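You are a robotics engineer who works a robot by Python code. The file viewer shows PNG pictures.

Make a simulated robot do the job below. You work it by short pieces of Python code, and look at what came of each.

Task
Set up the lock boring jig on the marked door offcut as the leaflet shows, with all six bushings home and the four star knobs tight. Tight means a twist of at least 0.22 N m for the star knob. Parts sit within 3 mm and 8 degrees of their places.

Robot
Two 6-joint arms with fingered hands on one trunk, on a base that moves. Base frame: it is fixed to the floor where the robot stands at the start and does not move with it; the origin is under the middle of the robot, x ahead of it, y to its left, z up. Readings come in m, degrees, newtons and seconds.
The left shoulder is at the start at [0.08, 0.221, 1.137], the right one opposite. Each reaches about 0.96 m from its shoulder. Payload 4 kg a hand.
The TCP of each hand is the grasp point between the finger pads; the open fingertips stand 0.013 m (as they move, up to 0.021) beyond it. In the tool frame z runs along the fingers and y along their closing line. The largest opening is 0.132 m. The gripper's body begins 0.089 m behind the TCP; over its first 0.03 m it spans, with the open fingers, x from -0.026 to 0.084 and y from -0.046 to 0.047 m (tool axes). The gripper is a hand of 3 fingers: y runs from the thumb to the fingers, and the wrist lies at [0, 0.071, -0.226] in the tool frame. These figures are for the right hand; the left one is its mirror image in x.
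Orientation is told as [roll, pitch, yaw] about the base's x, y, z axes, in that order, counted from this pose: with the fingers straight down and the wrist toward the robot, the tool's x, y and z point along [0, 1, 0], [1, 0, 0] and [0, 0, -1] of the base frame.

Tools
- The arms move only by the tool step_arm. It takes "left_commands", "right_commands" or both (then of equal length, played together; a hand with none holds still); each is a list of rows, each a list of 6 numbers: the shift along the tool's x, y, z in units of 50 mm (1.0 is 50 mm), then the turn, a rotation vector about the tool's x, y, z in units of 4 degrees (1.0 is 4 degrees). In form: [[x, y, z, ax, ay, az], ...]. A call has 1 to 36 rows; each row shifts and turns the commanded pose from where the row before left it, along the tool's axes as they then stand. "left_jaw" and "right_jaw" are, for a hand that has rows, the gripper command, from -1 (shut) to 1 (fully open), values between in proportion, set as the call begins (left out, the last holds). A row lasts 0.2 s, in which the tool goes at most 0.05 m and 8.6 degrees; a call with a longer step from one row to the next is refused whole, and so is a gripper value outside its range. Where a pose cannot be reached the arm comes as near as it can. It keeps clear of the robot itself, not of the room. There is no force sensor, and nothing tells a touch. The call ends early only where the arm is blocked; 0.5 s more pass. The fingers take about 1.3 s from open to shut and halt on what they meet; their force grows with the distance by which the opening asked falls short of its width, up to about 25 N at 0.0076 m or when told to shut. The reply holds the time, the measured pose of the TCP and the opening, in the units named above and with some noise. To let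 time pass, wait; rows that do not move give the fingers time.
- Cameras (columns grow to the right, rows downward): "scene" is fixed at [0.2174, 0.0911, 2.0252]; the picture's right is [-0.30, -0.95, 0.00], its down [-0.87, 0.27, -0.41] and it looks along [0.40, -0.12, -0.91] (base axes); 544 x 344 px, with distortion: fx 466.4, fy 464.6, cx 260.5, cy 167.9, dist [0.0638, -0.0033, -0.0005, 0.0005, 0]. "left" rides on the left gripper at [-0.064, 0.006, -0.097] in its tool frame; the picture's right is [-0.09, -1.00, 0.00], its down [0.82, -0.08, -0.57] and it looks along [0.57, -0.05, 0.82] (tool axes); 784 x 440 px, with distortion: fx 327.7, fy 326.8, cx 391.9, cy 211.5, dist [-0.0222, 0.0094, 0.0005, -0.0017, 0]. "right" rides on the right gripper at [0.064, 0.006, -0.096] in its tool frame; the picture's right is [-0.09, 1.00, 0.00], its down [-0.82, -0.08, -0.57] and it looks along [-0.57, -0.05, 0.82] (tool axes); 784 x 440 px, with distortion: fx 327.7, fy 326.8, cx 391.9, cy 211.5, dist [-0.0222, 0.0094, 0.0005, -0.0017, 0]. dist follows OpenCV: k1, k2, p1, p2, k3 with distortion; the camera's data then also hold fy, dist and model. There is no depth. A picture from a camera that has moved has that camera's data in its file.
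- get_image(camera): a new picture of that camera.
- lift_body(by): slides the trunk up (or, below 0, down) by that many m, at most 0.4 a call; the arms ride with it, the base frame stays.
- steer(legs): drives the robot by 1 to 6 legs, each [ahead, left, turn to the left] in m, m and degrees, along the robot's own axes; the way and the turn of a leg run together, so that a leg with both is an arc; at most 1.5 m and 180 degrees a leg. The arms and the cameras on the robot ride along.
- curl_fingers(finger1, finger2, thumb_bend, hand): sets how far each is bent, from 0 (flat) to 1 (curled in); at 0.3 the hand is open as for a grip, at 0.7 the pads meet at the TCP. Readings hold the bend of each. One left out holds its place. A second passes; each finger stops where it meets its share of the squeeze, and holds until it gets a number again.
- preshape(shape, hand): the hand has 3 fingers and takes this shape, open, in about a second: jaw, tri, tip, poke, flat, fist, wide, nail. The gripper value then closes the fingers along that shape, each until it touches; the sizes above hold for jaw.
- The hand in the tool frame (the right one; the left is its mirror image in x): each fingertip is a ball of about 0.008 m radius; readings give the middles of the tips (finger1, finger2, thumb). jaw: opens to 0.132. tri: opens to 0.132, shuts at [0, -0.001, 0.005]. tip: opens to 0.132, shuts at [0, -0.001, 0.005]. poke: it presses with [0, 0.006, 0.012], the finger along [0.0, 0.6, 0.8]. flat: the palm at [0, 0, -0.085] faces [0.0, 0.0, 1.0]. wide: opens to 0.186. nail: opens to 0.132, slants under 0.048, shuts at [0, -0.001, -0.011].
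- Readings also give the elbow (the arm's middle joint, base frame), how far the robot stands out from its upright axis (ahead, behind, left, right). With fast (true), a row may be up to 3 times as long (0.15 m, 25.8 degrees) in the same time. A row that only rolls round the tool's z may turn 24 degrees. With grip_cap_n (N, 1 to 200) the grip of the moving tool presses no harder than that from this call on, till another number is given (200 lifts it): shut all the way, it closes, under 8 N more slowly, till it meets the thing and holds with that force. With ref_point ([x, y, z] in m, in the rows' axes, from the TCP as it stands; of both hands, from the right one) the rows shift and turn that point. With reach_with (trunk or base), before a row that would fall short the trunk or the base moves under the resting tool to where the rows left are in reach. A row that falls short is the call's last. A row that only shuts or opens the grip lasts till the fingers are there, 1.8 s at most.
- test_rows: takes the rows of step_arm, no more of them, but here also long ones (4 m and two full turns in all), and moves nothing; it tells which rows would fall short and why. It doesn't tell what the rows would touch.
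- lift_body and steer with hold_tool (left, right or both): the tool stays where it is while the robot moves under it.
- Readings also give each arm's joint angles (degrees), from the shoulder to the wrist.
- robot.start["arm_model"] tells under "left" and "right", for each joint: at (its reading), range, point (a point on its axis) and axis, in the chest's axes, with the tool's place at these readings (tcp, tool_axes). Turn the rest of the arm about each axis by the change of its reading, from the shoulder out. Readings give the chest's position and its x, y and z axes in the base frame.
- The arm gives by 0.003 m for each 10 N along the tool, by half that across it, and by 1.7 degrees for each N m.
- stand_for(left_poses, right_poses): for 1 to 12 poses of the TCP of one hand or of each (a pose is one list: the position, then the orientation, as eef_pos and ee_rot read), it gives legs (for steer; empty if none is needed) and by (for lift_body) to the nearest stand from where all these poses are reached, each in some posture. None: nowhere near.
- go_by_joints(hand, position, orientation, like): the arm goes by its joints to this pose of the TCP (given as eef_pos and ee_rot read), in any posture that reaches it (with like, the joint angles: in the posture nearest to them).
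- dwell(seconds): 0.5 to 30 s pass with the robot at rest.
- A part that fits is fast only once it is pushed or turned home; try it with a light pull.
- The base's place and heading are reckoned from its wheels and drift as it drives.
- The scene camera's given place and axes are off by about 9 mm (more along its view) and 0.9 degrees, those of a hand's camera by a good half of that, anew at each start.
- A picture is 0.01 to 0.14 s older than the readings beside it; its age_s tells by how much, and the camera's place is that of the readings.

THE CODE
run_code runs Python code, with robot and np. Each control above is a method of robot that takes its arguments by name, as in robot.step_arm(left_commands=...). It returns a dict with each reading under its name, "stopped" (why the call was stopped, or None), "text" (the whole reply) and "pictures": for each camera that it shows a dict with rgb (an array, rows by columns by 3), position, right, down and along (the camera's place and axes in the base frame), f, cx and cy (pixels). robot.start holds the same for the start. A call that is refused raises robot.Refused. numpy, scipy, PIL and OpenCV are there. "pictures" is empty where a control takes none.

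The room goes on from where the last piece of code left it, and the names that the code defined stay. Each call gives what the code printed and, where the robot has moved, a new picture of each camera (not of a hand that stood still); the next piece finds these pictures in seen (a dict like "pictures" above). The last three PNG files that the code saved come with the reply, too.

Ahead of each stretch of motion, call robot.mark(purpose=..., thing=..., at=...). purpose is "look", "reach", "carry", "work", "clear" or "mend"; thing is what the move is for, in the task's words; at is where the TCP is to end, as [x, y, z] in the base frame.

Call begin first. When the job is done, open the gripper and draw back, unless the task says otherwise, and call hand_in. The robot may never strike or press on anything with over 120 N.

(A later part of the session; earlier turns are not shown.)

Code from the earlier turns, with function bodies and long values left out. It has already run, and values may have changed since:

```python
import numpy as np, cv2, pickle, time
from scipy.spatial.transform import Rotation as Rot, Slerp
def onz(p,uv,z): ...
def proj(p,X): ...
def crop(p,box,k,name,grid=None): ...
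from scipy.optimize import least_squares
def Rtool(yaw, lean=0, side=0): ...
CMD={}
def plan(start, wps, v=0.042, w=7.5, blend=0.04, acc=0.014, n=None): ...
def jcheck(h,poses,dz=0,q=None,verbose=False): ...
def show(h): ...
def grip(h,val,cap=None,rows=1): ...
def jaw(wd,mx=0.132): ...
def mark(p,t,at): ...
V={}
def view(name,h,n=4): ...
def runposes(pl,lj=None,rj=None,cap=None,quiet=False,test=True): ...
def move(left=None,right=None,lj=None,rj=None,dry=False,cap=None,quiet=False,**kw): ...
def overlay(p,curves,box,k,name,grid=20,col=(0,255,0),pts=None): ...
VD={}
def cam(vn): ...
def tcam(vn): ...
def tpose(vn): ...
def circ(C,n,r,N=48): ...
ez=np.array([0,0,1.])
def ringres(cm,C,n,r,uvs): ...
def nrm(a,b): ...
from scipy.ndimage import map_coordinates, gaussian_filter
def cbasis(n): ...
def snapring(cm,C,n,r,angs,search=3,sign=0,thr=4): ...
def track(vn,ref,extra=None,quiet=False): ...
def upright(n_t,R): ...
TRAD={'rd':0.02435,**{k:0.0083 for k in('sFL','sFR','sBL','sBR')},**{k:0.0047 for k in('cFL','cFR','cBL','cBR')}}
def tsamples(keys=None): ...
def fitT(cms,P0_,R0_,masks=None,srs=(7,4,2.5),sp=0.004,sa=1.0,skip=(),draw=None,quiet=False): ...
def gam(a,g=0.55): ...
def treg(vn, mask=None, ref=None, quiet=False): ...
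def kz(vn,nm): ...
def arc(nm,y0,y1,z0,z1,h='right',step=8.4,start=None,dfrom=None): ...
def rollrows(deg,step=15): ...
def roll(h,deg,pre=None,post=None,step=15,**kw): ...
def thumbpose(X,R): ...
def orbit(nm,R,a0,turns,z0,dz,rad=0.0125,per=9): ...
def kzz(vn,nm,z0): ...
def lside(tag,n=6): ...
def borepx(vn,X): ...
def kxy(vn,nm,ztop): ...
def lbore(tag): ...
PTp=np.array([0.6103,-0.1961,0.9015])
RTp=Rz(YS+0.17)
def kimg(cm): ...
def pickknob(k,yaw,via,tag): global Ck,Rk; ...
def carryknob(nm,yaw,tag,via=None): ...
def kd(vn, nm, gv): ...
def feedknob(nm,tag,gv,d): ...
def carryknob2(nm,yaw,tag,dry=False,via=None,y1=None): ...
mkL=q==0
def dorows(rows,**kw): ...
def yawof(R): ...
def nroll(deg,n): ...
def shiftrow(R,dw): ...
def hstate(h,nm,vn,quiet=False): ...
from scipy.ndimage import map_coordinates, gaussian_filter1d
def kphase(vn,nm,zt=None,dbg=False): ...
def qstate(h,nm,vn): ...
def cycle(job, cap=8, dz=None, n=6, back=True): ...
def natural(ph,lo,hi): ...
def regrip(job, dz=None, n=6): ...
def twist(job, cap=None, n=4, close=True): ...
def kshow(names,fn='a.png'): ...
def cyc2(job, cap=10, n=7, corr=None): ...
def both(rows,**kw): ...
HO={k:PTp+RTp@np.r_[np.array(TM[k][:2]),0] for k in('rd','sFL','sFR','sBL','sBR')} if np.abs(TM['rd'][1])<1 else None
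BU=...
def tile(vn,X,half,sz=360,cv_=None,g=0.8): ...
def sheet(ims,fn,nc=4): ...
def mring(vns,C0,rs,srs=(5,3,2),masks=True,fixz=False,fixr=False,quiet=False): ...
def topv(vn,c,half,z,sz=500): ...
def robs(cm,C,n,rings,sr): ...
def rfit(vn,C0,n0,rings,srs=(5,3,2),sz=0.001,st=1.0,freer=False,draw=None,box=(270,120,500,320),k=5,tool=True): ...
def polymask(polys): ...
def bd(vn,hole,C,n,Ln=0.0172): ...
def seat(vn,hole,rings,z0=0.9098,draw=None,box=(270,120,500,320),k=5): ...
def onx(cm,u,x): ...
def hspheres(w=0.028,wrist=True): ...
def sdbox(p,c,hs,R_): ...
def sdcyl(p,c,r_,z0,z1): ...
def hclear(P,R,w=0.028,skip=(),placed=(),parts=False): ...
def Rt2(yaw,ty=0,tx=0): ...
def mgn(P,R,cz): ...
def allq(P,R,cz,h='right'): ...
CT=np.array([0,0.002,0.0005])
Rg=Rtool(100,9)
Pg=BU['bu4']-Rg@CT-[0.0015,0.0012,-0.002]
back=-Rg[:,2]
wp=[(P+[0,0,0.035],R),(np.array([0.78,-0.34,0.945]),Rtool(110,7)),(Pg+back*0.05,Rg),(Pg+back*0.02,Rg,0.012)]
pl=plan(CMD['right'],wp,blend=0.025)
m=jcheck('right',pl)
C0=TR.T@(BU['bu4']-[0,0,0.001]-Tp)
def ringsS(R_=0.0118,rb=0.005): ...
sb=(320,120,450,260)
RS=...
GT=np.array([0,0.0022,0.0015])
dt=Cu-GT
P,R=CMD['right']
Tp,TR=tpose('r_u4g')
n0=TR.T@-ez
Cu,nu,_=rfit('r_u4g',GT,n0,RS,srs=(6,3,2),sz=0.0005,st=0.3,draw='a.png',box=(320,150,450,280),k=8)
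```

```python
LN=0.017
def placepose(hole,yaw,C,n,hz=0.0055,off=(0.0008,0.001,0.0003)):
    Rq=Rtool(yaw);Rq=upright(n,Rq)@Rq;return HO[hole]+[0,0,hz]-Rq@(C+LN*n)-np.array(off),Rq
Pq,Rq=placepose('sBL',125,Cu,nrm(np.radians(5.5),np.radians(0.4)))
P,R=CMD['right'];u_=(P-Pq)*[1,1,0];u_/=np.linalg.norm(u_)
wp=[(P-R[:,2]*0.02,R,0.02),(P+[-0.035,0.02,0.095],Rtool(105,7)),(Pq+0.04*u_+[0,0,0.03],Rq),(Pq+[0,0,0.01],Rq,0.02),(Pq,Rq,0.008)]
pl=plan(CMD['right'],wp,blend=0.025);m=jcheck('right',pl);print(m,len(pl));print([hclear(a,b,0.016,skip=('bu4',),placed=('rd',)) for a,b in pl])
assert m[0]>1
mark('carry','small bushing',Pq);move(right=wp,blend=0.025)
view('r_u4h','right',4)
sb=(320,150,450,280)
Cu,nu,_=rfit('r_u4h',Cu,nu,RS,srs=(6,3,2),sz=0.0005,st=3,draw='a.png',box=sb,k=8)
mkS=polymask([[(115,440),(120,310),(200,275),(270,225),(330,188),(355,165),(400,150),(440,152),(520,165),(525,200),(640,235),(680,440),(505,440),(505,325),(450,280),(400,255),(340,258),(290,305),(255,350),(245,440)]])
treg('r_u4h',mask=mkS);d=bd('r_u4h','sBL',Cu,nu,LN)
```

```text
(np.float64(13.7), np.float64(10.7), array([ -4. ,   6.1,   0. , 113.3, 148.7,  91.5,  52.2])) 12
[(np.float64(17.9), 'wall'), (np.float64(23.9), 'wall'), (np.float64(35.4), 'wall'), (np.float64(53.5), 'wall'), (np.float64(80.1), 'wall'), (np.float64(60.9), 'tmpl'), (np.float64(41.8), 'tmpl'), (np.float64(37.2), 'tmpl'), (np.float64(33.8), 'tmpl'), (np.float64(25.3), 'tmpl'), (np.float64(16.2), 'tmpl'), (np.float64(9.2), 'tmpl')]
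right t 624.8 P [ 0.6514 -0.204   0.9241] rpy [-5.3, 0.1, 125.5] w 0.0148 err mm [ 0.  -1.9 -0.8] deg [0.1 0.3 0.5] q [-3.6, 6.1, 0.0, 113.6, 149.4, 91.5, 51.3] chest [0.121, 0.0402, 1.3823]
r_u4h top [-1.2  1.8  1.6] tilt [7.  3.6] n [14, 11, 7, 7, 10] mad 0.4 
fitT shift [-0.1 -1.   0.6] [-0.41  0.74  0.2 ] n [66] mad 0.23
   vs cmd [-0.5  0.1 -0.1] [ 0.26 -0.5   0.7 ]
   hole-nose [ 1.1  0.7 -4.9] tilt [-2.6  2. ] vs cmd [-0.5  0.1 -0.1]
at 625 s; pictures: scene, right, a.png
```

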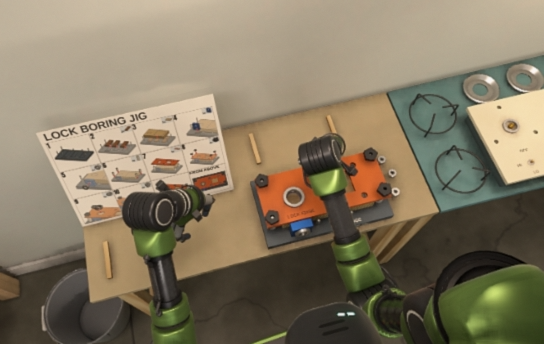

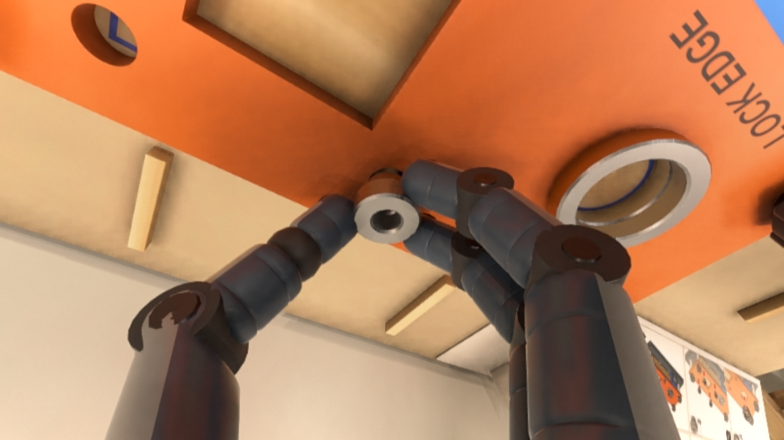

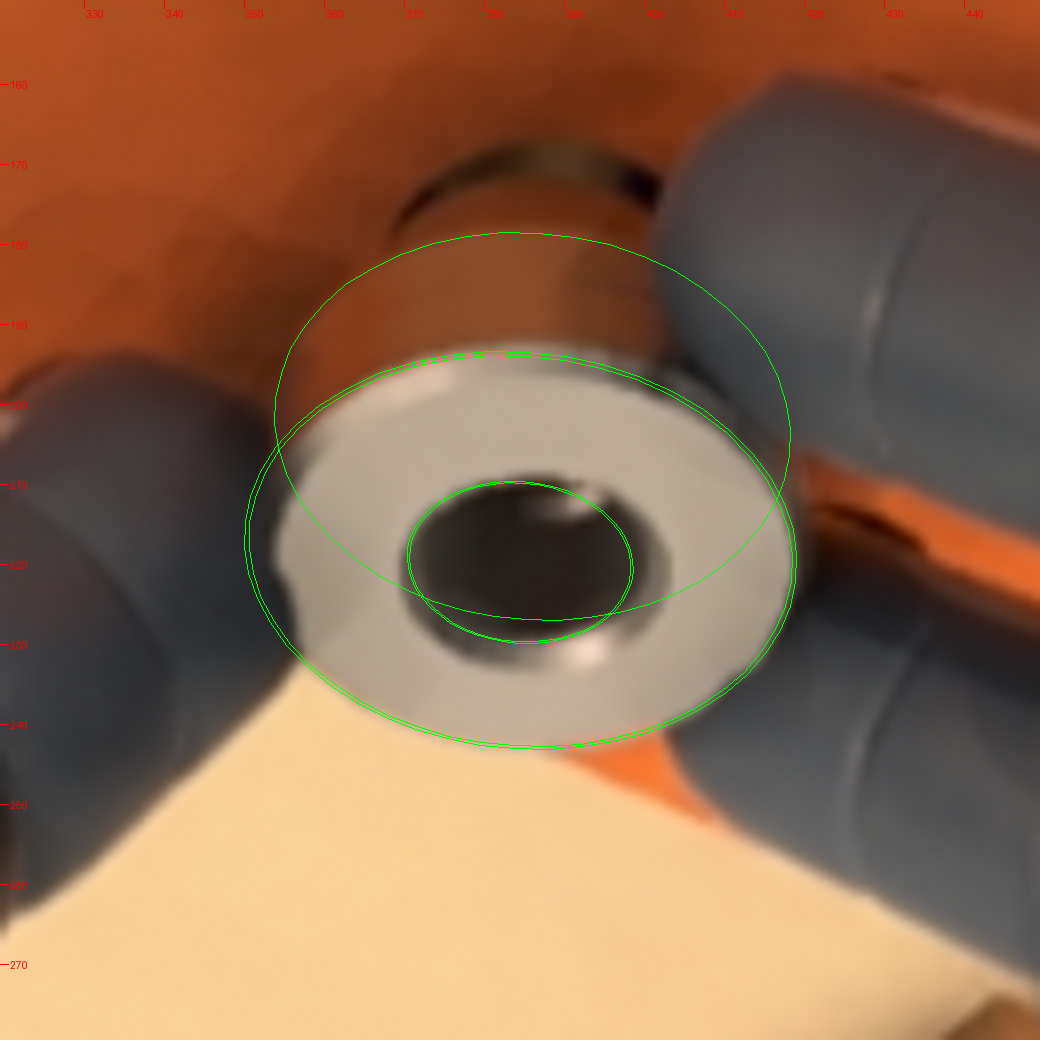

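```python
print(set(s_[2] for s_ in tsamples()))
crop(dict(cam('r_u4h'),rgb=gam(cam('r_u4h')['rgb'],0.6)),(340,155,430,255),11,'a.png',10)
crop(dict(cam('r_u4g'),rgb=gam(cam('r_u4g')['rgb'],0.6)),(340,155,430,255),11,'b.png',10)
```

```text
{'sBR', 'cFL', 'q2', 'q3', 'o3', 'o1', 'sFL', 'cBL', 'q1', 'cFR', 'sFR', 'o0', 'cBR', 'sBL', 'q0', 'rd', 'o2'}
at 625 s; pictures: a.png, b.png
```

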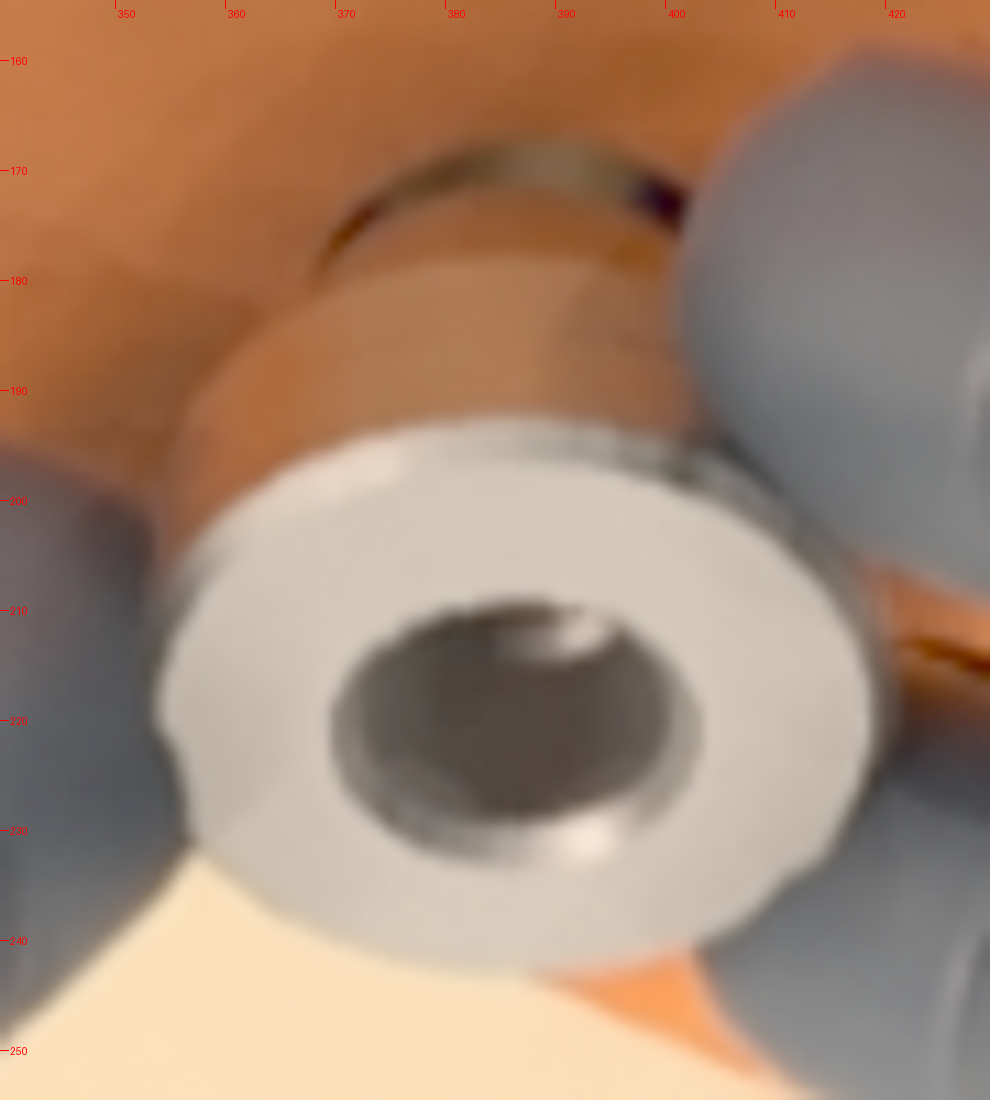

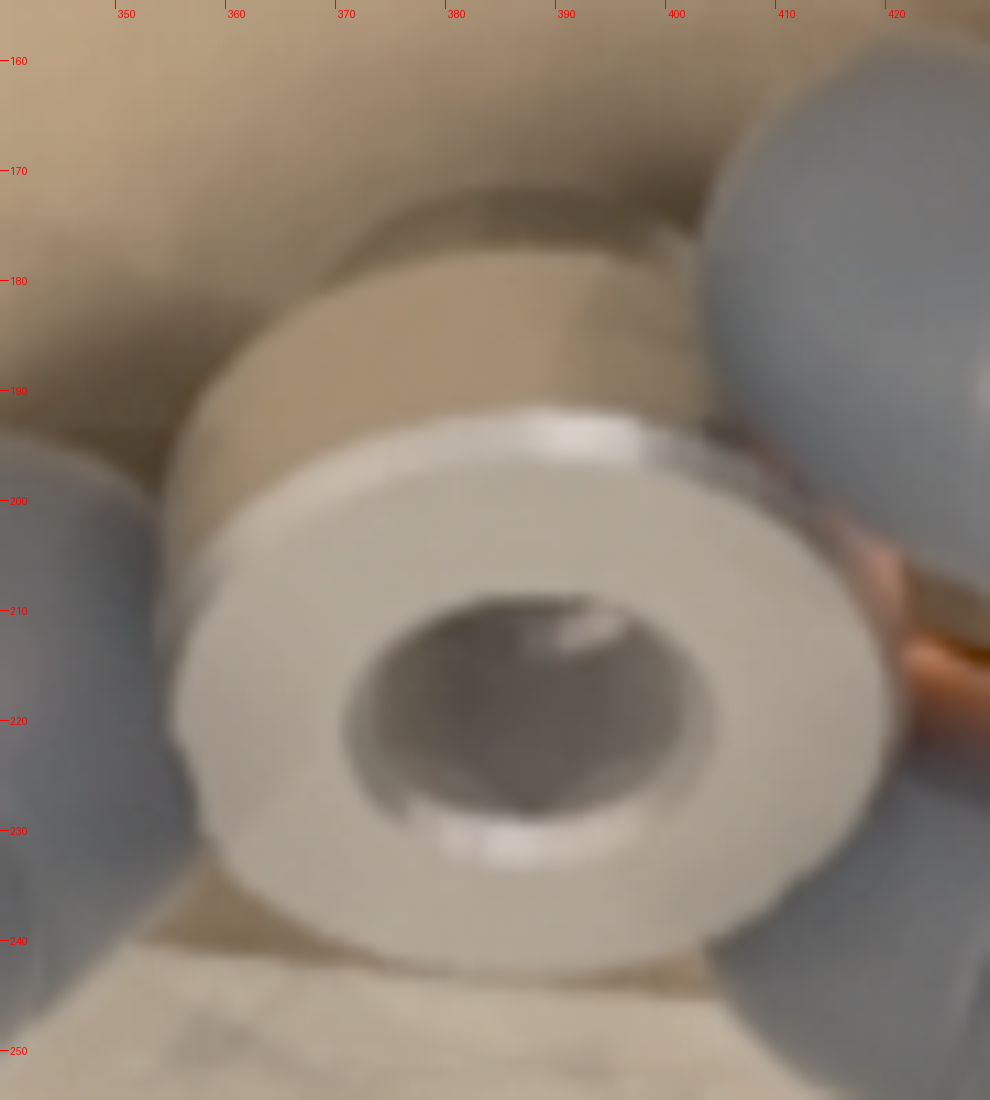

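```python
def firstedge(cm,C,n,ang_,r0,r1,thr=2.5):
    img=np.asarray(cm['rgb'],float);a,b=cbasis(n);t=np.radians(ang_);e=np.cos(t)*a+np.sin(t)*b
    u0,u1=np.ravel(proj(cm,C+r0*e)),np.ravel(proj(cm,C+r1*e));L=np.linalg.norm(u1-u0);ts=np.arange(-1,L+1,0.2);dv=(u1-u0)/L;xy=u0+ts[:,None]*dv
    pr=np.stack([map_coordinates(img[...,c],[xy[:,1],xy[:,0]],order=3,prefilter=False) for c in range(3)],1);g=np.linalg.norm(gaussian_filter(pr,(1.5,0),order=(1,0),mode='nearest'),axis=1)*5/1.73
    for i in range(5,len(g)-3):
        if g[i]>thr and g[i]>=g[i-1] and g[i]>g[i+1] and g[i]>=g[i:i+6].max(): return xy[i]
    return None
def sfit(vn,C0,n0,sz=0.0005,st=3,nose=True,draw=None,tool=True,rn=0.008,quiet=False,its=3):
    # C: centre of the true top face; n: toward the nose
    cm=tcam(vn);a0=np.array(n0[:2])/n0[2];x=np.r_[C0,a0]
    for it in range(its):
        C,n=x[:3],nrm(*x[3:]);O=[]
        O.append((0,0.011,[u for u in(firstedge(cm,C,n,a,0.009,0.0128) for a in list(range(-80,100,10))+list(range(150,236,8))) if u is not None]))
        O.append((0,0.006,[u for u in(firstedge(cm,C,n,a,0.008,0.0042) for a in range(0,360,15)) if u is not None]))
        O.append((0.009,0.012,snapring(cm,C+0.009*n,n,0.012,range(-70,25,7),3 if it==0 else 2,thr=2)))
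        if nose: O.append((0.017,rn,snapring(cm,C+0.017*n,n,rn,range(-49,43,7),3 if it==0 else 2,thr=2)))
        s=least_squares(lambda y:np.concatenate([ringres(cm,y[:3]+z*nrm(*y[3:]),nrm(*y[3:]),r_,u) for z,r_,u in O if len(u)]+[[(y[2]-C0[2])/sz*0.3],(y[3:]-a0)/np.radians(st)*0.3]),x,x_scale=1e-3,loss='cauchy',f_scale=0.8 if it==0 else 0.35);x=s.x
    C,n=x[:3],nrm(*x[3:])
    if not quiet: print(vn,'top',(C*1000).round(1),'tilt',np.degrees(x[3:]).round(1),'nose',((C+0.018*n)*1000).round(1),'n',[len(o[2]) for o in O],'med',[np.median(ringres(cm,C+z*n,n,r_,u)).round(2) for z,r_,u in O if len(u)],'mad',np.median(np.abs(s.fun)).round(2))
    return C,n
SKIP={'rd','cFL','cFR','cBL','cBR'}
def treg2(vn,mask,ref=None,skip=(),quiet=False):
    VD[vn]=np.zeros(6) if ref is None else VD[ref].copy()
    Tp,TR=tpose(vn);Pt_,Rt_=fitT([tcam(vn)],TR.T@(PTp-Tp),TR.T@RTp,[mask],srs=(6,3,2),sp=0.001,sa=0.2,quiet=quiet,skip=SKIP|set(skip))
    TRn=RTp@Rt_.T;Tn=PTp-TRn@Pt_;P0_,R0_=V[vn]['tp'];VD[vn]=np.r_[Tn-P0_,Rot.from_matrix(TRn@R0_.T).as_rotvec()]
    if not quiet: print('   vs cmd',((tpose(vn)[0]-V[vn]['cmd'][0])*1000).round(1),np.degrees(Rot.from_matrix(TRn@V[vn]['cmd'][1].T).as_rotvec()).round(2))
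def sdraw(vn,C,n,hole,fn='a.png',box=(340,150,430,255)):
    Tp,TR=tpose(vn);W=Tp+TR@C;N=TR@n;cm=cam(vn);qq=dict(cm,rgb=gam(cm['rgb'],0.6))
    overlay(qq,[circ(W,N,0.011),circ(W,N,0.006),circ(W+0.009*N,N,0.012),circ(W+0.017*N,N,0.008)]+([circ(HO[hole],ez,TRAD[hole])] if hole else []),box,10,fn,10)
Cs,ns_=sfit('r_u4g',np.array([-0.0003,0.0028,0.0004]),nrm(0.107,0.01))
Cs,ns_=sfit('r_u4h',Cs-[0,0.0005,0],ns_)
treg2('r_u4h',mkS,skip=['sBL']);d=bd('r_u4h','sBL',Cs,ns_,0.018);sdraw('r_u4h',Cs,ns_,'sBL')
Tp,TR=tpose('r_u4h');fitT([tcam('r_u4h')],TR.T@(PTp-Tp),TR.T@RTp,[mkS],srs=(2,),sp=0.001,sa=0.2,skip=SKIP|{'sBL'},draw='b.png');
```

```text
r_u4g top [ 0.8  3.3 -1.8] tilt [ 6.7 -0.1] nose [ 2.9  3.3 16.1] n [29, 24, 14, 14] med [np.float64(0.18), np.float64(-0.57), np.float64(-0.07), np.float64(1.39)] mad 0.25
r_u4h top [ 1.1  2.9 -2.5] tilt [8.6 2.1] nose [ 3.7  3.5 15.3] n [29, 24, 14, 14] med [np.float64(0.41), np.float64(-0.37), np.float64(-0.32), np.float64(0.62)] mad 0.42
fitT shift [-0.1 -1.   0.7] [-0.4   0.74  0.19] n [53] mad 0.2
   vs cmd [-0.5  0.1 -0.1] [ 0.27 -0.49  0.68]
   hole-nose [ 4.1  2.1 -7.8] tilt [-2.9 -0.2] vs cmd [-0.5  0.1 -0.1]
fitT shift [-0. -0. -0.] [-0.02  0.03  0.01] n [53] mad 0.17
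at 625 s; pictures: a.png, b.png
```

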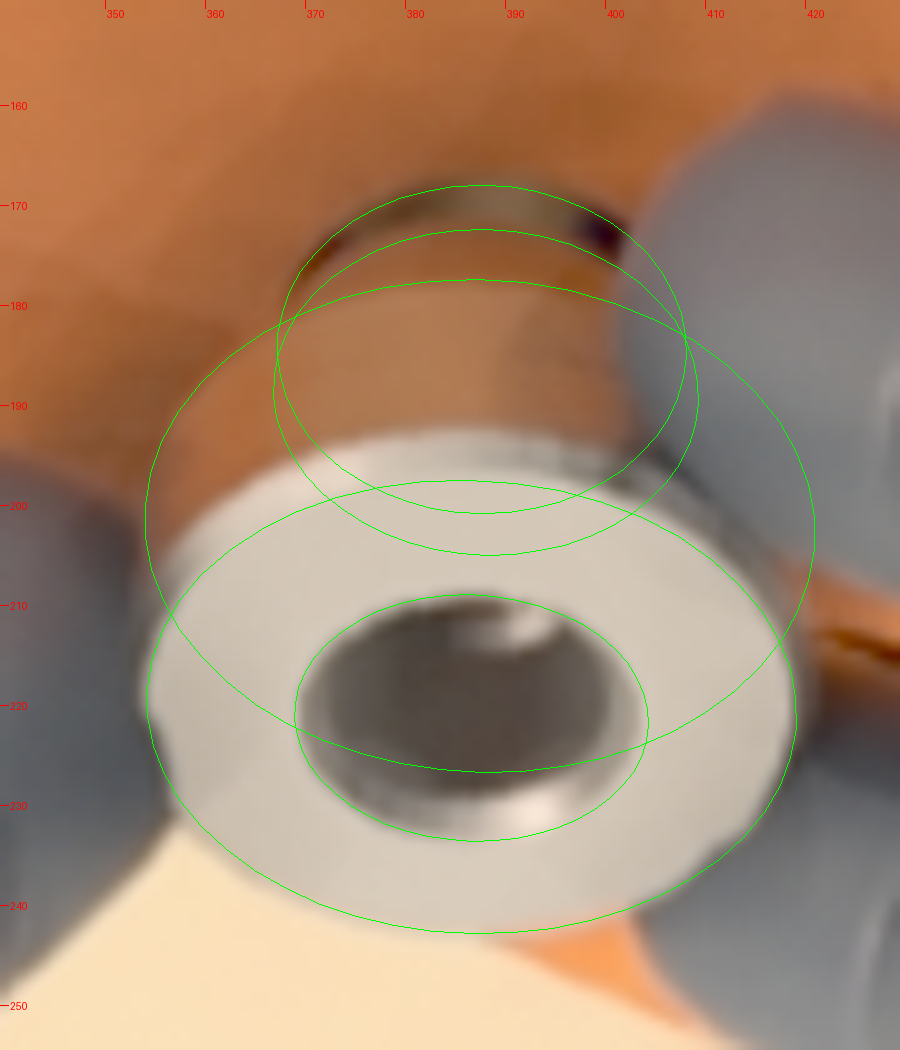

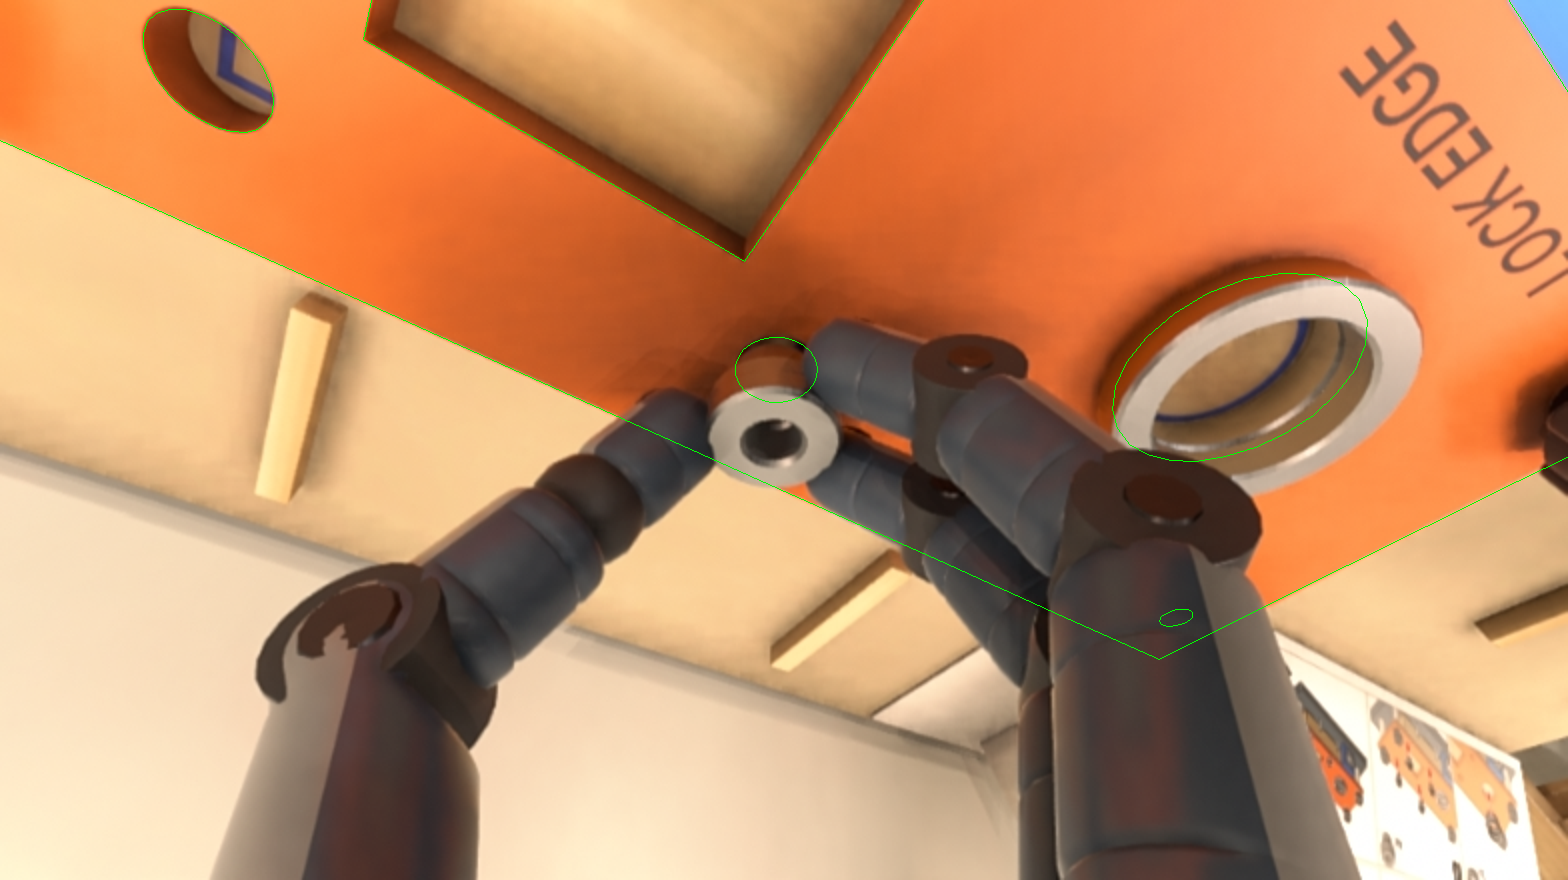

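```python
def sobs(cm,C,n,rr,sr=2,full=False):
    ro,ri,rf,rn=rr
    return [(0,0,[u for u in(firstedge(cm,C,n,a,0.009,0.0128) for a in (range(0,360,10) if full else list(range(-80,100,10))+list(range(150,236,8)))) if u is not None]),
     (0,1,[u for u in(firstedge(cm,C,n,a,0.008,0.0042) for a in range(0,360,15)) if u is not None]),
     (0.009,2,snapring(cm,C+0.009*n,n,rf,range(-70,25,7),sr,thr=2)),(0.017,3,snapring(cm,C+0.017*n,n,rn,range(-42,36,7),sr,thr=2))]
def scal(vn,C0,n0,rr=(0.011,0.006,0.012,0.008),full=False,fixn=True):
    cm=tcam(vn);x=np.r_[C0[:2],rr,np.array(n0[:2])/n0[2]];a0=x[6:].copy()
    for it in range(3):
        O=sobs(cm,np.r_[x[:2],C0[2]],nrm(*x[6:]),x[2:6],3 if it==0 else 2,full)
        s=least_squares(lambda y:np.concatenate([ringres(cm,np.r_[y[:2],C0[2]]+z*nrm(*(a0 if fixn else y[6:])),nrm(*(a0 if fixn else y[6:])),y[2+j],u) for z,j,u in O if len(u)]+[(y[6:]-a0)*1]),x,x_scale=1e-3,loss='cauchy',f_scale=0.4);x=s.x
    print(vn,'z',round(C0[2]*1000,1),'xy',(x[:2]*1000).round(2),'r',(x[2:6]*1000).round(2),'tilt',np.degrees(x[6:]).round(1),'mad',np.median(np.abs(s.fun)).round(2));return x
Tp,TR=tpose('r_u4');C0=TR.T@(BU['bu4']-Tp)
x=scal('r_u4',C0,TR.T@-ez,full=True);x=scal('r_u4',C0,TR.T@-ez,full=True,fixn=False)
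Tp2,TR2=tpose('r_u4g');C1=TR2.T@(BU['bu4']-Tp2);print(C1,V['r_u4g']['meas'][0],V['r_u4']['meas'][0],Tp,Tp2)
for z in(0.0003,-0.0007,-0.0018):
    scal('r_u4g',np.array([-0.0003-0.66*z,0.003,z]),nrm(0.11,0.005),fixn=False);scal('r_u4h',np.array([-0.0003-0.66*z,0.0025,z]),nrm(0.11,0.005),fixn=False)
view('l_u4h','left',6);treg2('l_u4h',mkL,ref='l_g6')
sheet([tile('l_u4h',HO['sBL']+[0,0,0.015],0.03,sz=600,g=0.6,cv_=[circ(HO['sBL'],ez,0.0083)])],'a.png',1)
```

```text
r_u4 z 20.5 xy [-0.15 -0.12] r [11.23  5.84 12.21  9.22] tilt [8.7 1.2] mad 0.18
r_u4 z 20.5 xy [-0.17 -0.17] r [11.54  5.9  12.18  8.88] tilt [10.8  2.4] mad 0.2
[ 0.0007  0.0022 -0.0016] [ 0.8487 -0.3855  0.8385] [ 0.8452 -0.3848  0.8611] [ 0.846  -0.3844  0.86  ] [ 0.8495 -0.3857  0.8382]
r_u4g z 0.3 xy [-0.81  3.07] r [11.34  5.92 12.38  6.86] tilt [ 6.7 -0.7] mad 0.16
r_u4h z 0.3 xy [-0.95  2.56] r [11.32  5.85 12.33  9.23] tilt [6.5 0.5] mad 0.13
r_u4g z -0.7 xy [-0.07  3.14] r [11.22  5.87 12.19  6.67] tilt [ 6.7 -0.9] mad 0.16
r_u4h z -0.7 xy [-0.2   2.64] r [11.18  5.8  12.13  9.02] tilt [6.5 0.5] mad 0.13
r_u4g z -1.8 xy [0.76 3.24] r [11.07  5.78 11.98  6.45] tilt [ 6.6 -1. ] mad 0.11
r_u4h z -1.8 xy [0.63 2.74] r [11.07  5.75 11.92  8.76] tilt [6.6 0.4] mad 0.11
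fitT shift [-0.4 -0.1  0. ] [-0.02 -0.03  0.09] n [65] mad 0.14
   vs cmd [ 1.3  1.9 -0.5] [-0.46 -0.11 -0.35]
at 625 s; pictures: a.png
```

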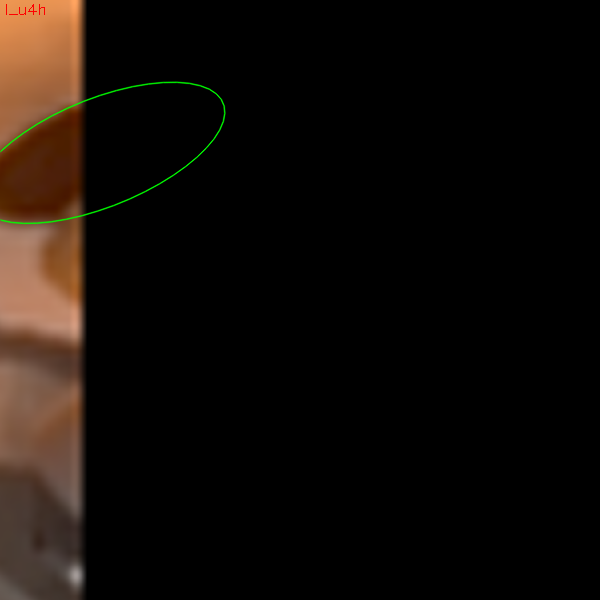

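```python
ims=[]
for vn in('r_k4g','r_k4','r_g1','r_u4'):
    Tp,TR=tpose(vn);n0=TR.T@-ez;C0=TR.T@(BU['bu4']+[0,0,0.0005]-Tp);cm=tcam(vn);x=C0.copy()
    for it in range(3):
        O=[(0,0.0111,[u for u in(firstedge(cm,x,n0,a,0.009,0.0128) for a in range(0,360,10)) if u is not None]),(0,0.0058,[u for u in(firstedge(cm,x,n0,a,0.008,0.0042) for a in range(0,360,15)) if u is not None])]
        s=least_squares(lambda y:np.concatenate([ringres(cm,y,n0,r_,u) for z,r_,u in O]+[[(y-C0)@n0/0.0002]]),x,x_scale=1e-3,loss='soft_l1',f_scale=0.4);x=s.x
    W=Tp+TR@x;print(vn,W.round(4))
    ims.append(tile(vn,W-[0,0,0.009],0.017,sz=480,g=0.6))
    ims.append(tile(vn,W-[0,0,0.009],0.017,sz=480,g=0.6,cv_=[circ(W,ez,0.0111),circ(W-[0,0,0.009],ez,0.012),circ(W-[0,0,0.018],ez,0.0077)]))
sheet(ims,'a.png',4)
```

```text
r_k4g [ 0.8478 -0.3837  0.8401]
r_k4 [ 0.8482 -0.3833  0.8401]
r_g1 [ 0.8473 -0.384   0.8401]
r_u4 [ 0.8489 -0.3844  0.8402]
at 625 s; pictures: a.png
```

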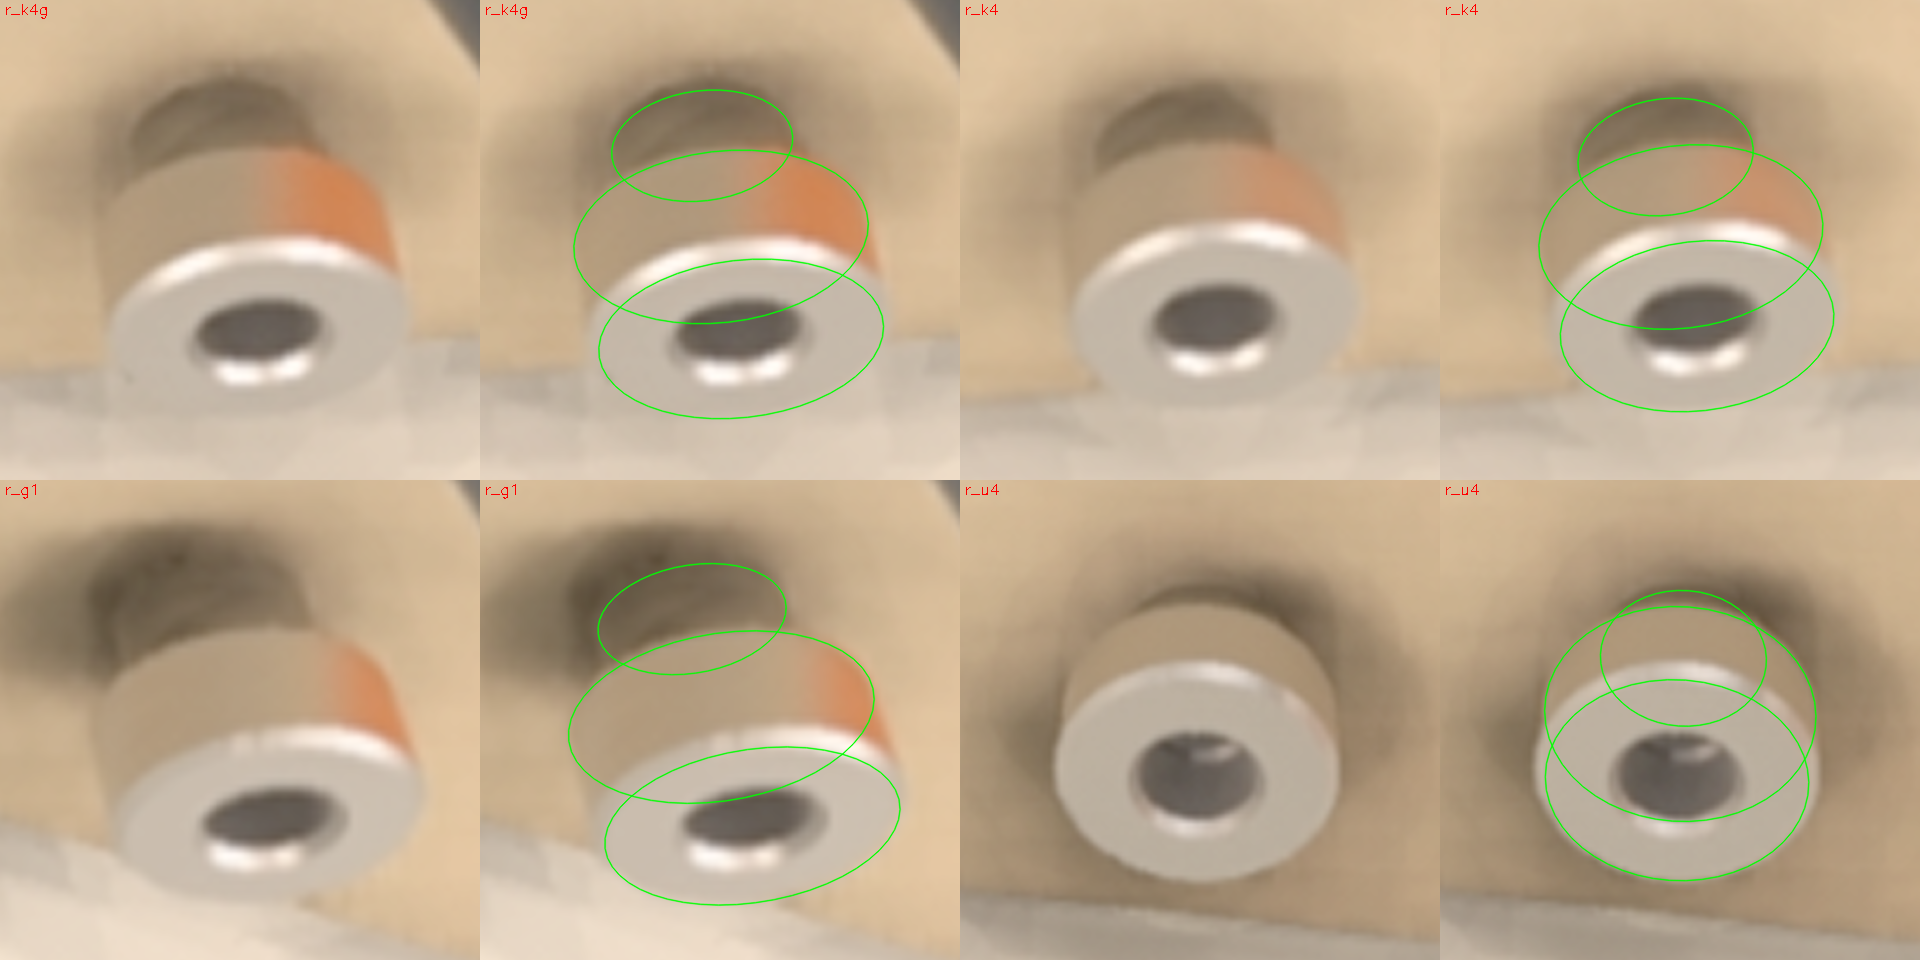

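```python
def inview(vn,X,mask,m=22):
    u=np.ravel(proj(cam(vn),X))
    if not(m<u[0]<784-m and m<u[1]<440-m): return False
    return mask[int(u[1])-m:int(u[1])+m,int(u[0])-m:int(u[0])+m].all()
mkO=polymask([[(65,440),(70,320),(150,280),(225,230),(280,190),(325,150),(440,150),(570,160),(575,200),(700,250),(720,440),(525,440),(520,330),(480,280),(430,270),(330,270),(280,290),(220,370),(215,440)]])
cand=[v for v in V if v.startswith('r_') and v in VD and (v[2] in 'ab' and v[3:].isdigit() or v in('r_k4h','r_k4j','r_s0'))]
for b in('bu1','bu2','bu3'):
    vs=[v for v in cand if inview(v,BU[b],mkO)];x=np.r_[BU[b]+[0,0,0.001],0.0111,0.0058]
    for it in range(2):
        O=[]
        for v in vs:
            cm=cam(v);Wc=x[:3]
            for k in range(2):
                o=[[u for u in(firstedge(cm,Wc,-ez,a,0.009,0.0128) for a in range(0,360,20)) if u is not None],[u for u in(firstedge(cm,Wc,-ez,a,0.008,0.0042) for a in range(0,360,20)) if u is not None]]
                s=least_squares(lambda y:np.r_[ringres(cm,np.r_[y,x[2]],ez,x[3],o[0]),ringres(cm,np.r_[y,x[2]],ez,x[4],o[1])],Wc[:2],x_scale=1e-3,loss='soft_l1',f_scale=0.4);Wc=np.r_[s.x,x[2]]
            O.append((cm,Wc,o))
        Rr=[(cm['position'],(Wc-cm['position'])/np.linalg.norm(Wc-cm['position'])) for cm,Wc,o in O]
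        s=least_squares(lambda y:np.concatenate([np.cross(y-o_,d_) for o_,d_ in Rr])*1000,x[:3],x_scale=1e-3,loss='soft_l1',f_scale=0.4);x[:3]=s.x
        rad=[[np.median([np.linalg.norm(np.ravel(onz(cm,u,Wc[2]))[:2]-Wc[:2]) for u in oo]) for oo in o] for cm,Wc,o in O];x[3:]=np.median(rad,0)
    print(b,len(vs),x[:3].round(4),'r',(x[3:]*1000).round(2),'res',np.median(np.abs(s.fun)).round(2));BU[b+'t']=x[:3].copy()
```

```text
bu1 26 [ 0.5587 -0.3989  0.8395] r [11.01  5.82] res 0.13
bu2 15 [ 0.6127 -0.4146  0.8402] r [10.94  5.63] res 0.08
bu3 31 [ 0.6611 -0.4043  0.8395] r [11.12  5.72] res 0.12
at 625 s; pictures: none, as the robot has not moved
```

```python
LN=0.019;RN=0.00775
def sfit(vn,C0,n0,sz=0.0004,st=3,nose=True,quiet=False,its=3):
    cm=tcam(vn);a0=np.array(n0[:2])/n0[2];x=np.r_[C0,a0]
    for it in range(its):
        C,n=x[:3],nrm(*x[3:]);O=[]
        O.append((0,0.01103,[u for u in(firstedge(cm,C,n,a,0.009,0.0128) for a in list(range(-80,100,10))+list(range(150,236,8))) if u is not None]))
        O.append((0,0.00573,[u for u in(firstedge(cm,C,n,a,0.008,0.0040) for a in range(0,360,15)) if u is not None]))
        O.append((0.009,0.0119,snapring(cm,C+0.009*n,n,0.0119,range(-70,25,7),3 if it==0 else 2,thr=2)))
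        if nose: O.append((LN,RN,snapring(cm,C+LN*n,n,RN,range(-56,43,7),2.5 if it==0 else 1.8,thr=2)))
        fs=0.8 if it==0 else 0.35
        def res(y):
            e=np.concatenate([ringres(cm,y[:3]+z*nrm(*y[3:]),nrm(*y[3:]),r_,u) for z,r_,u in O if len(u)]);e=np.sign(e)*fs*np.sqrt(np.log1p((e/fs)**2))
            return np.r_[e,(y[2]-C0[2])/sz*0.6,(y[3:]-a0)/np.radians(st)*0.3]
        s=least_squares(res,x,x_scale=1e-3);x=s.x
    C,n=x[:3],nrm(*x[3:])
    if not quiet: print(vn,'top',(C*1000).round(1),'tilt',np.degrees(x[3:]).round(1),'nose',((C+LN*n)*1000).round(1),'n',[len(o[2]) for o in O],'med',[float(np.median(ringres(cm,C+z*n,n,r_,u)).round(2)) for z,r_,u in O if len(u)],'mad',np.median(np.abs(s.fun)).round(2))
    return C,n
def sdraw(vn,C,n,hole,fn='a.png',box=(340,150,430,255)):
    Tp,TR=tpose(vn);W=Tp+TR@C;N=TR@n;cm=cam(vn);qq=dict(cm,rgb=gam(cm['rgb'],0.6))
    overlay(qq,[circ(W,N,0.01103),circ(W,N,0.00573),circ(W+0.009*N,N,0.0119),circ(W+LN*N,N,RN)]+([circ(HO[hole],ez,TRAD[hole])] if hole else []),box,10,fn,10)
Cs,ns_=sfit('r_u4h',np.array([0.0008,0.0027,-0.002]),nrm(0.114,0.007))
d=bd('r_u4h','sBL',Cs,ns_,LN);sdraw('r_u4h',Cs,ns_,'sBL')
Tp,TR=tpose('r_u4h');print('in tool',(TR.T@d*1000).round(1))
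cm=cam('r_u4h');hx=HO['sBL'];an=np.degrees(np.arctan2(TR[1,0],TR[0,0]))
u=snapring(cm,hx,-ez,TRAD['sBL'],[-(an+a) for a in range(-42,64,7)],2.5,thr=2);print(np.round(u,1).tolist());print(np.round(ringres(cm,hx,-ez,TRAD['sBL'],u),1))
```

```text
r_u4h top [ 0.6  2.7 -1.8] tilt [6.  0.3] nose [ 2.6  2.8 17.1] n [29, 24, 14, 15] med [-0.05, -0.05, 0.11, -0.12] mad 0.16
   hole-nose [ 2.6  1.9 -6.1] tilt [ 0.2 -0.1] vs cmd [-0.5  0.1 -0.1]
in tool [-2.5  0.1  6.4]
[[400.5, 170.9], [398.4, 169.6], [396.0, 168.4], [393.5, 167.7], [390.8, 167.3], [388.1, 167.1], [385.4, 167.2], [382.8, 167.7], [380.3, 168.5], [377.9, 169.5], [375.7, 170.6], [373.6, 171.9], [371.8, 173.4], [370.2, 175.1], [370.6, 177.9], [369.8, 179.7]]
[ 0.7  0.8  1.   1.   1.   0.9  0.9  0.8  0.6  0.5  0.5  0.4  0.5  0.5 -1.5 -1.6]
at 625 s; pictures: a.png
```

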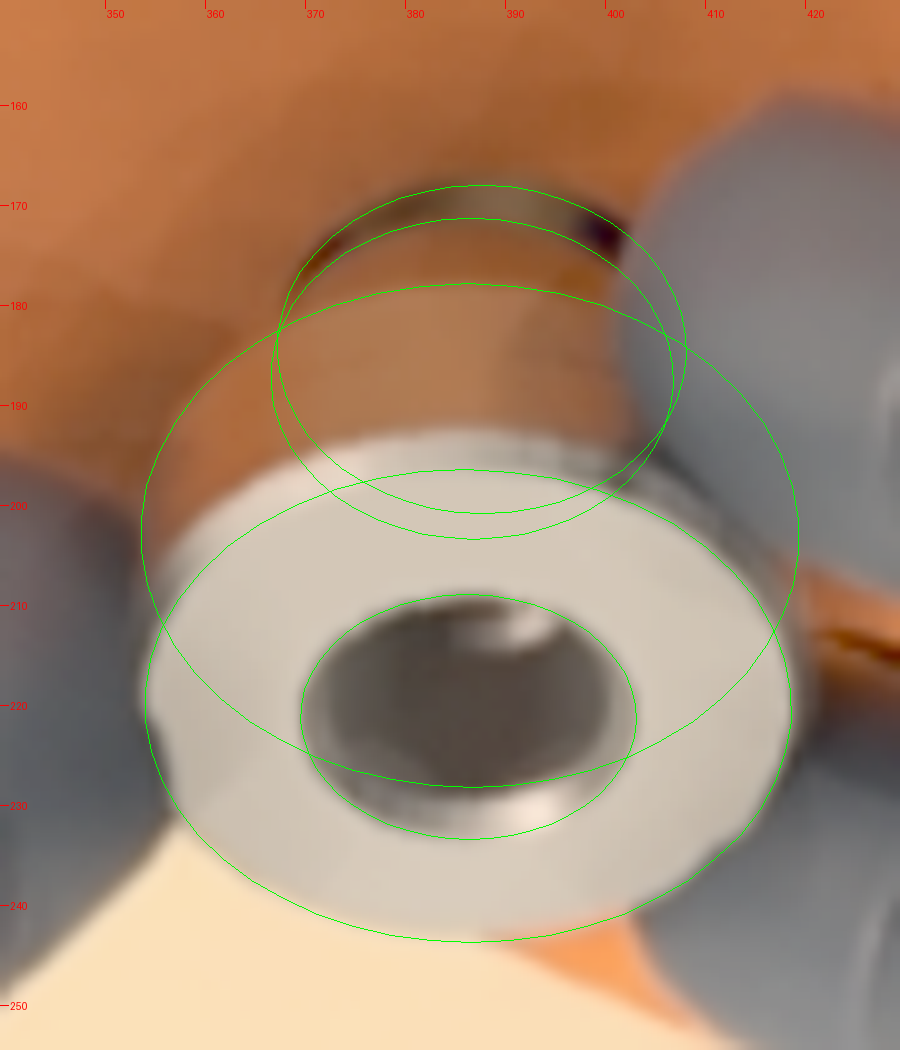

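```python
dd=np.array([0.0023,0.0017,0]);P,R=CMD['right']
runposes({'right':[(P+dd*0.92+[0,0,(d[2]+0.0022)*a],R) for a in(0.3,0.75,1)]},quiet=True)
view('r_u4i','right',4);VD['r_u4i']=VD['r_u4h'].copy();track('r_u4i','r_u4h')
Cs,ns_=sfit('r_u4i',Cs,ns_,st=0.3,nose=False,sz=0.0001)
d=bd('r_u4i','sBL',Cs,ns_,LN);sdraw('r_u4i',Cs,ns_,'sBL')
treg2('r_u4i',mkS,skip=['sBL']);d_=bd('r_u4i','sBL',Cs,ns_,LN)
```

```text
track r_u4i 90 mad px 0.19 moved [ 2.9  1.9 -3.7] cmd [ 2.1  1.6 -3.9] rot [ 0.04  0.08 -0.04]
r_u4i top [ 0.7  2.7 -1.8] tilt [6.3 0.2] nose [ 2.7  2.8 17.1] n [29, 24, 14] med [-0.02, 0.02, 0.08] mad 0.12
   hole-nose [-0.3  0.  -2.4] tilt [-0.1 -0.3] vs cmd [0.3 0.5 0.2]
fitT shift [ 0.1 -0.3 -0.1] [-0.25  0.42  0.19] n [46] mad 0.19
   vs cmd [0.2 0.7 0.1] [ 0.26 -0.23  0.72]
   hole-nose [-0.1 -0.2 -2.4] tilt [-0.3 -0.4] vs cmd [0.2 0.7 0.1]
at 626 s; pictures: scene, right, a.png
```

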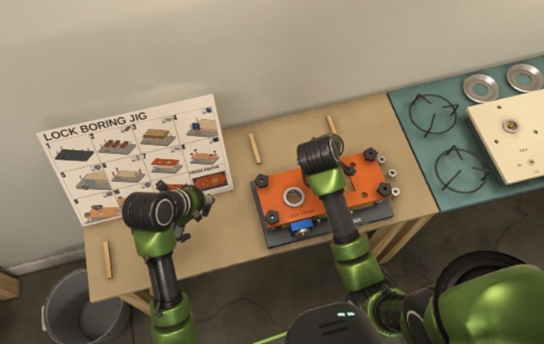

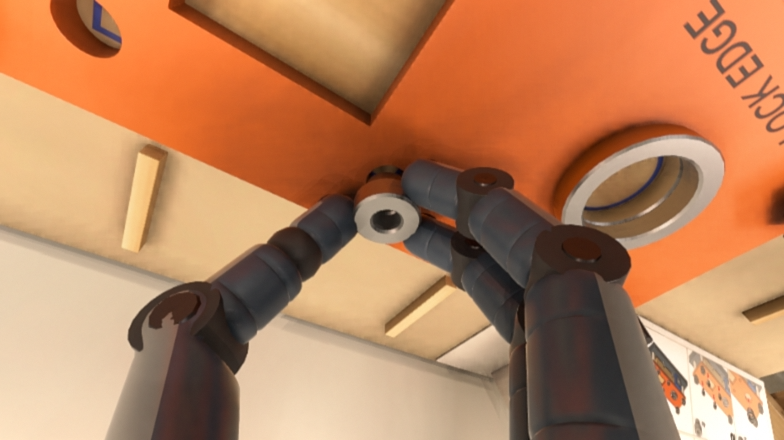

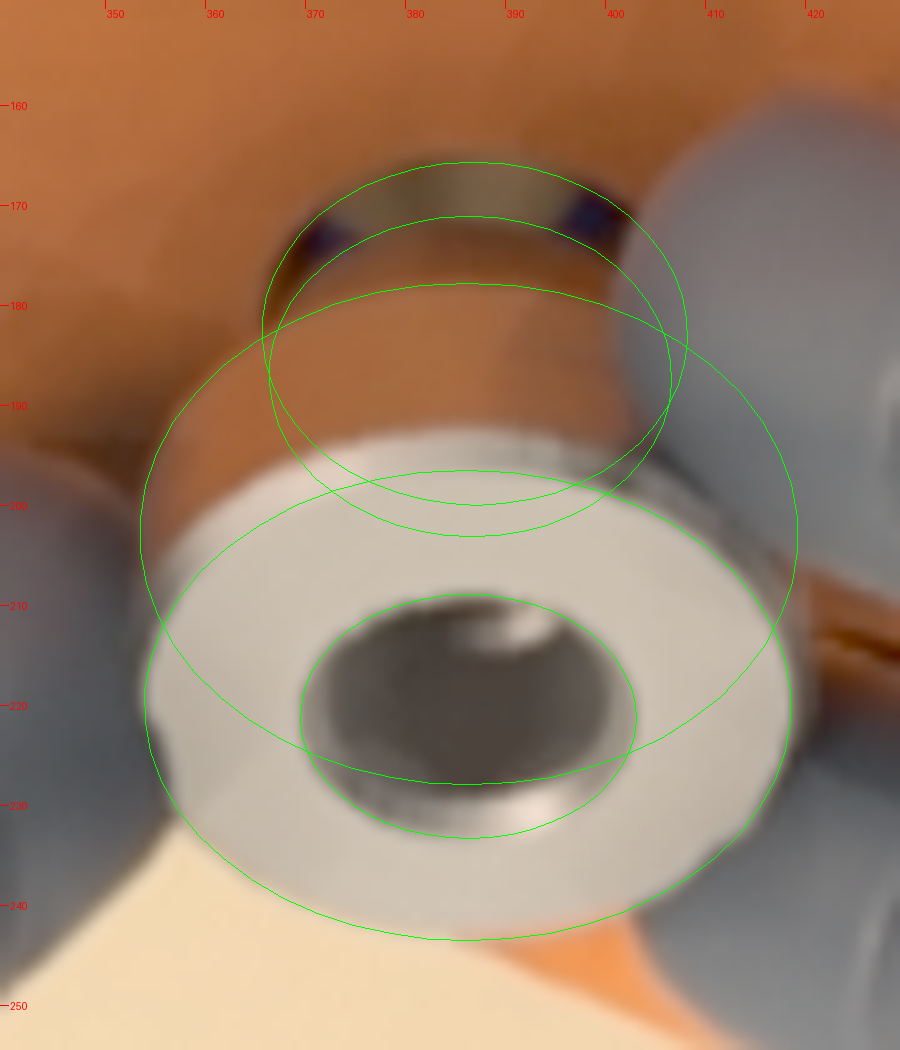

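```python
P,R=CMD['right'];dd=np.array([-0.0003,-0.0002,0])
runposes({'right':[(P+dd+[0,0,-z],R) for z in(0.0005,0.0018,0.0033,0.0046,0.0054)]},quiet=True)
view('r_u4j','right',4);VD['r_u4j']=VD['r_u4i'].copy();track('r_u4j','r_u4i')
Cs,ns_=sfit('r_u4j',Cs,ns_,st=2,nose=False,sz=0.0005)
d=bd('r_u4j','sBL',Cs,ns_,LN);sdraw('r_u4j',Cs,ns_,'sBL');show('right')
```

```text
track r_u4j 124 mad px 0.17 moved [-0.4  0.1 -4.7] cmd [-0.3 -0.2 -5.4] rot [-0.05  0.07  0.03]
r_u4j top [ 0.9  2.9 -1.6] tilt [ 8.9 -1.1] nose [ 3.8  2.6 17.1] n [27, 24, 14] med [-0.19, 0.19, -0.01] mad 0.21
   hole-nose [1.1 0.6 2.5] tilt [-1.7 -3. ] vs cmd [0.1 1.  0.9]
right t 627.1 P [ 0.6539 -0.2012  0.9167] rpy [-5.2, 0.1, 125.6] w 0.0133 err mm [ 0.7 -0.4  1.1] deg [0.1 0.4 0.6] q [-3.9, 6.0, 0.0, 112.2, 149.3, 90.4, 52.3] chest [0.1209, 0.0403, 1.3823]
at 627 s; pictures: scene, right, a.png
```

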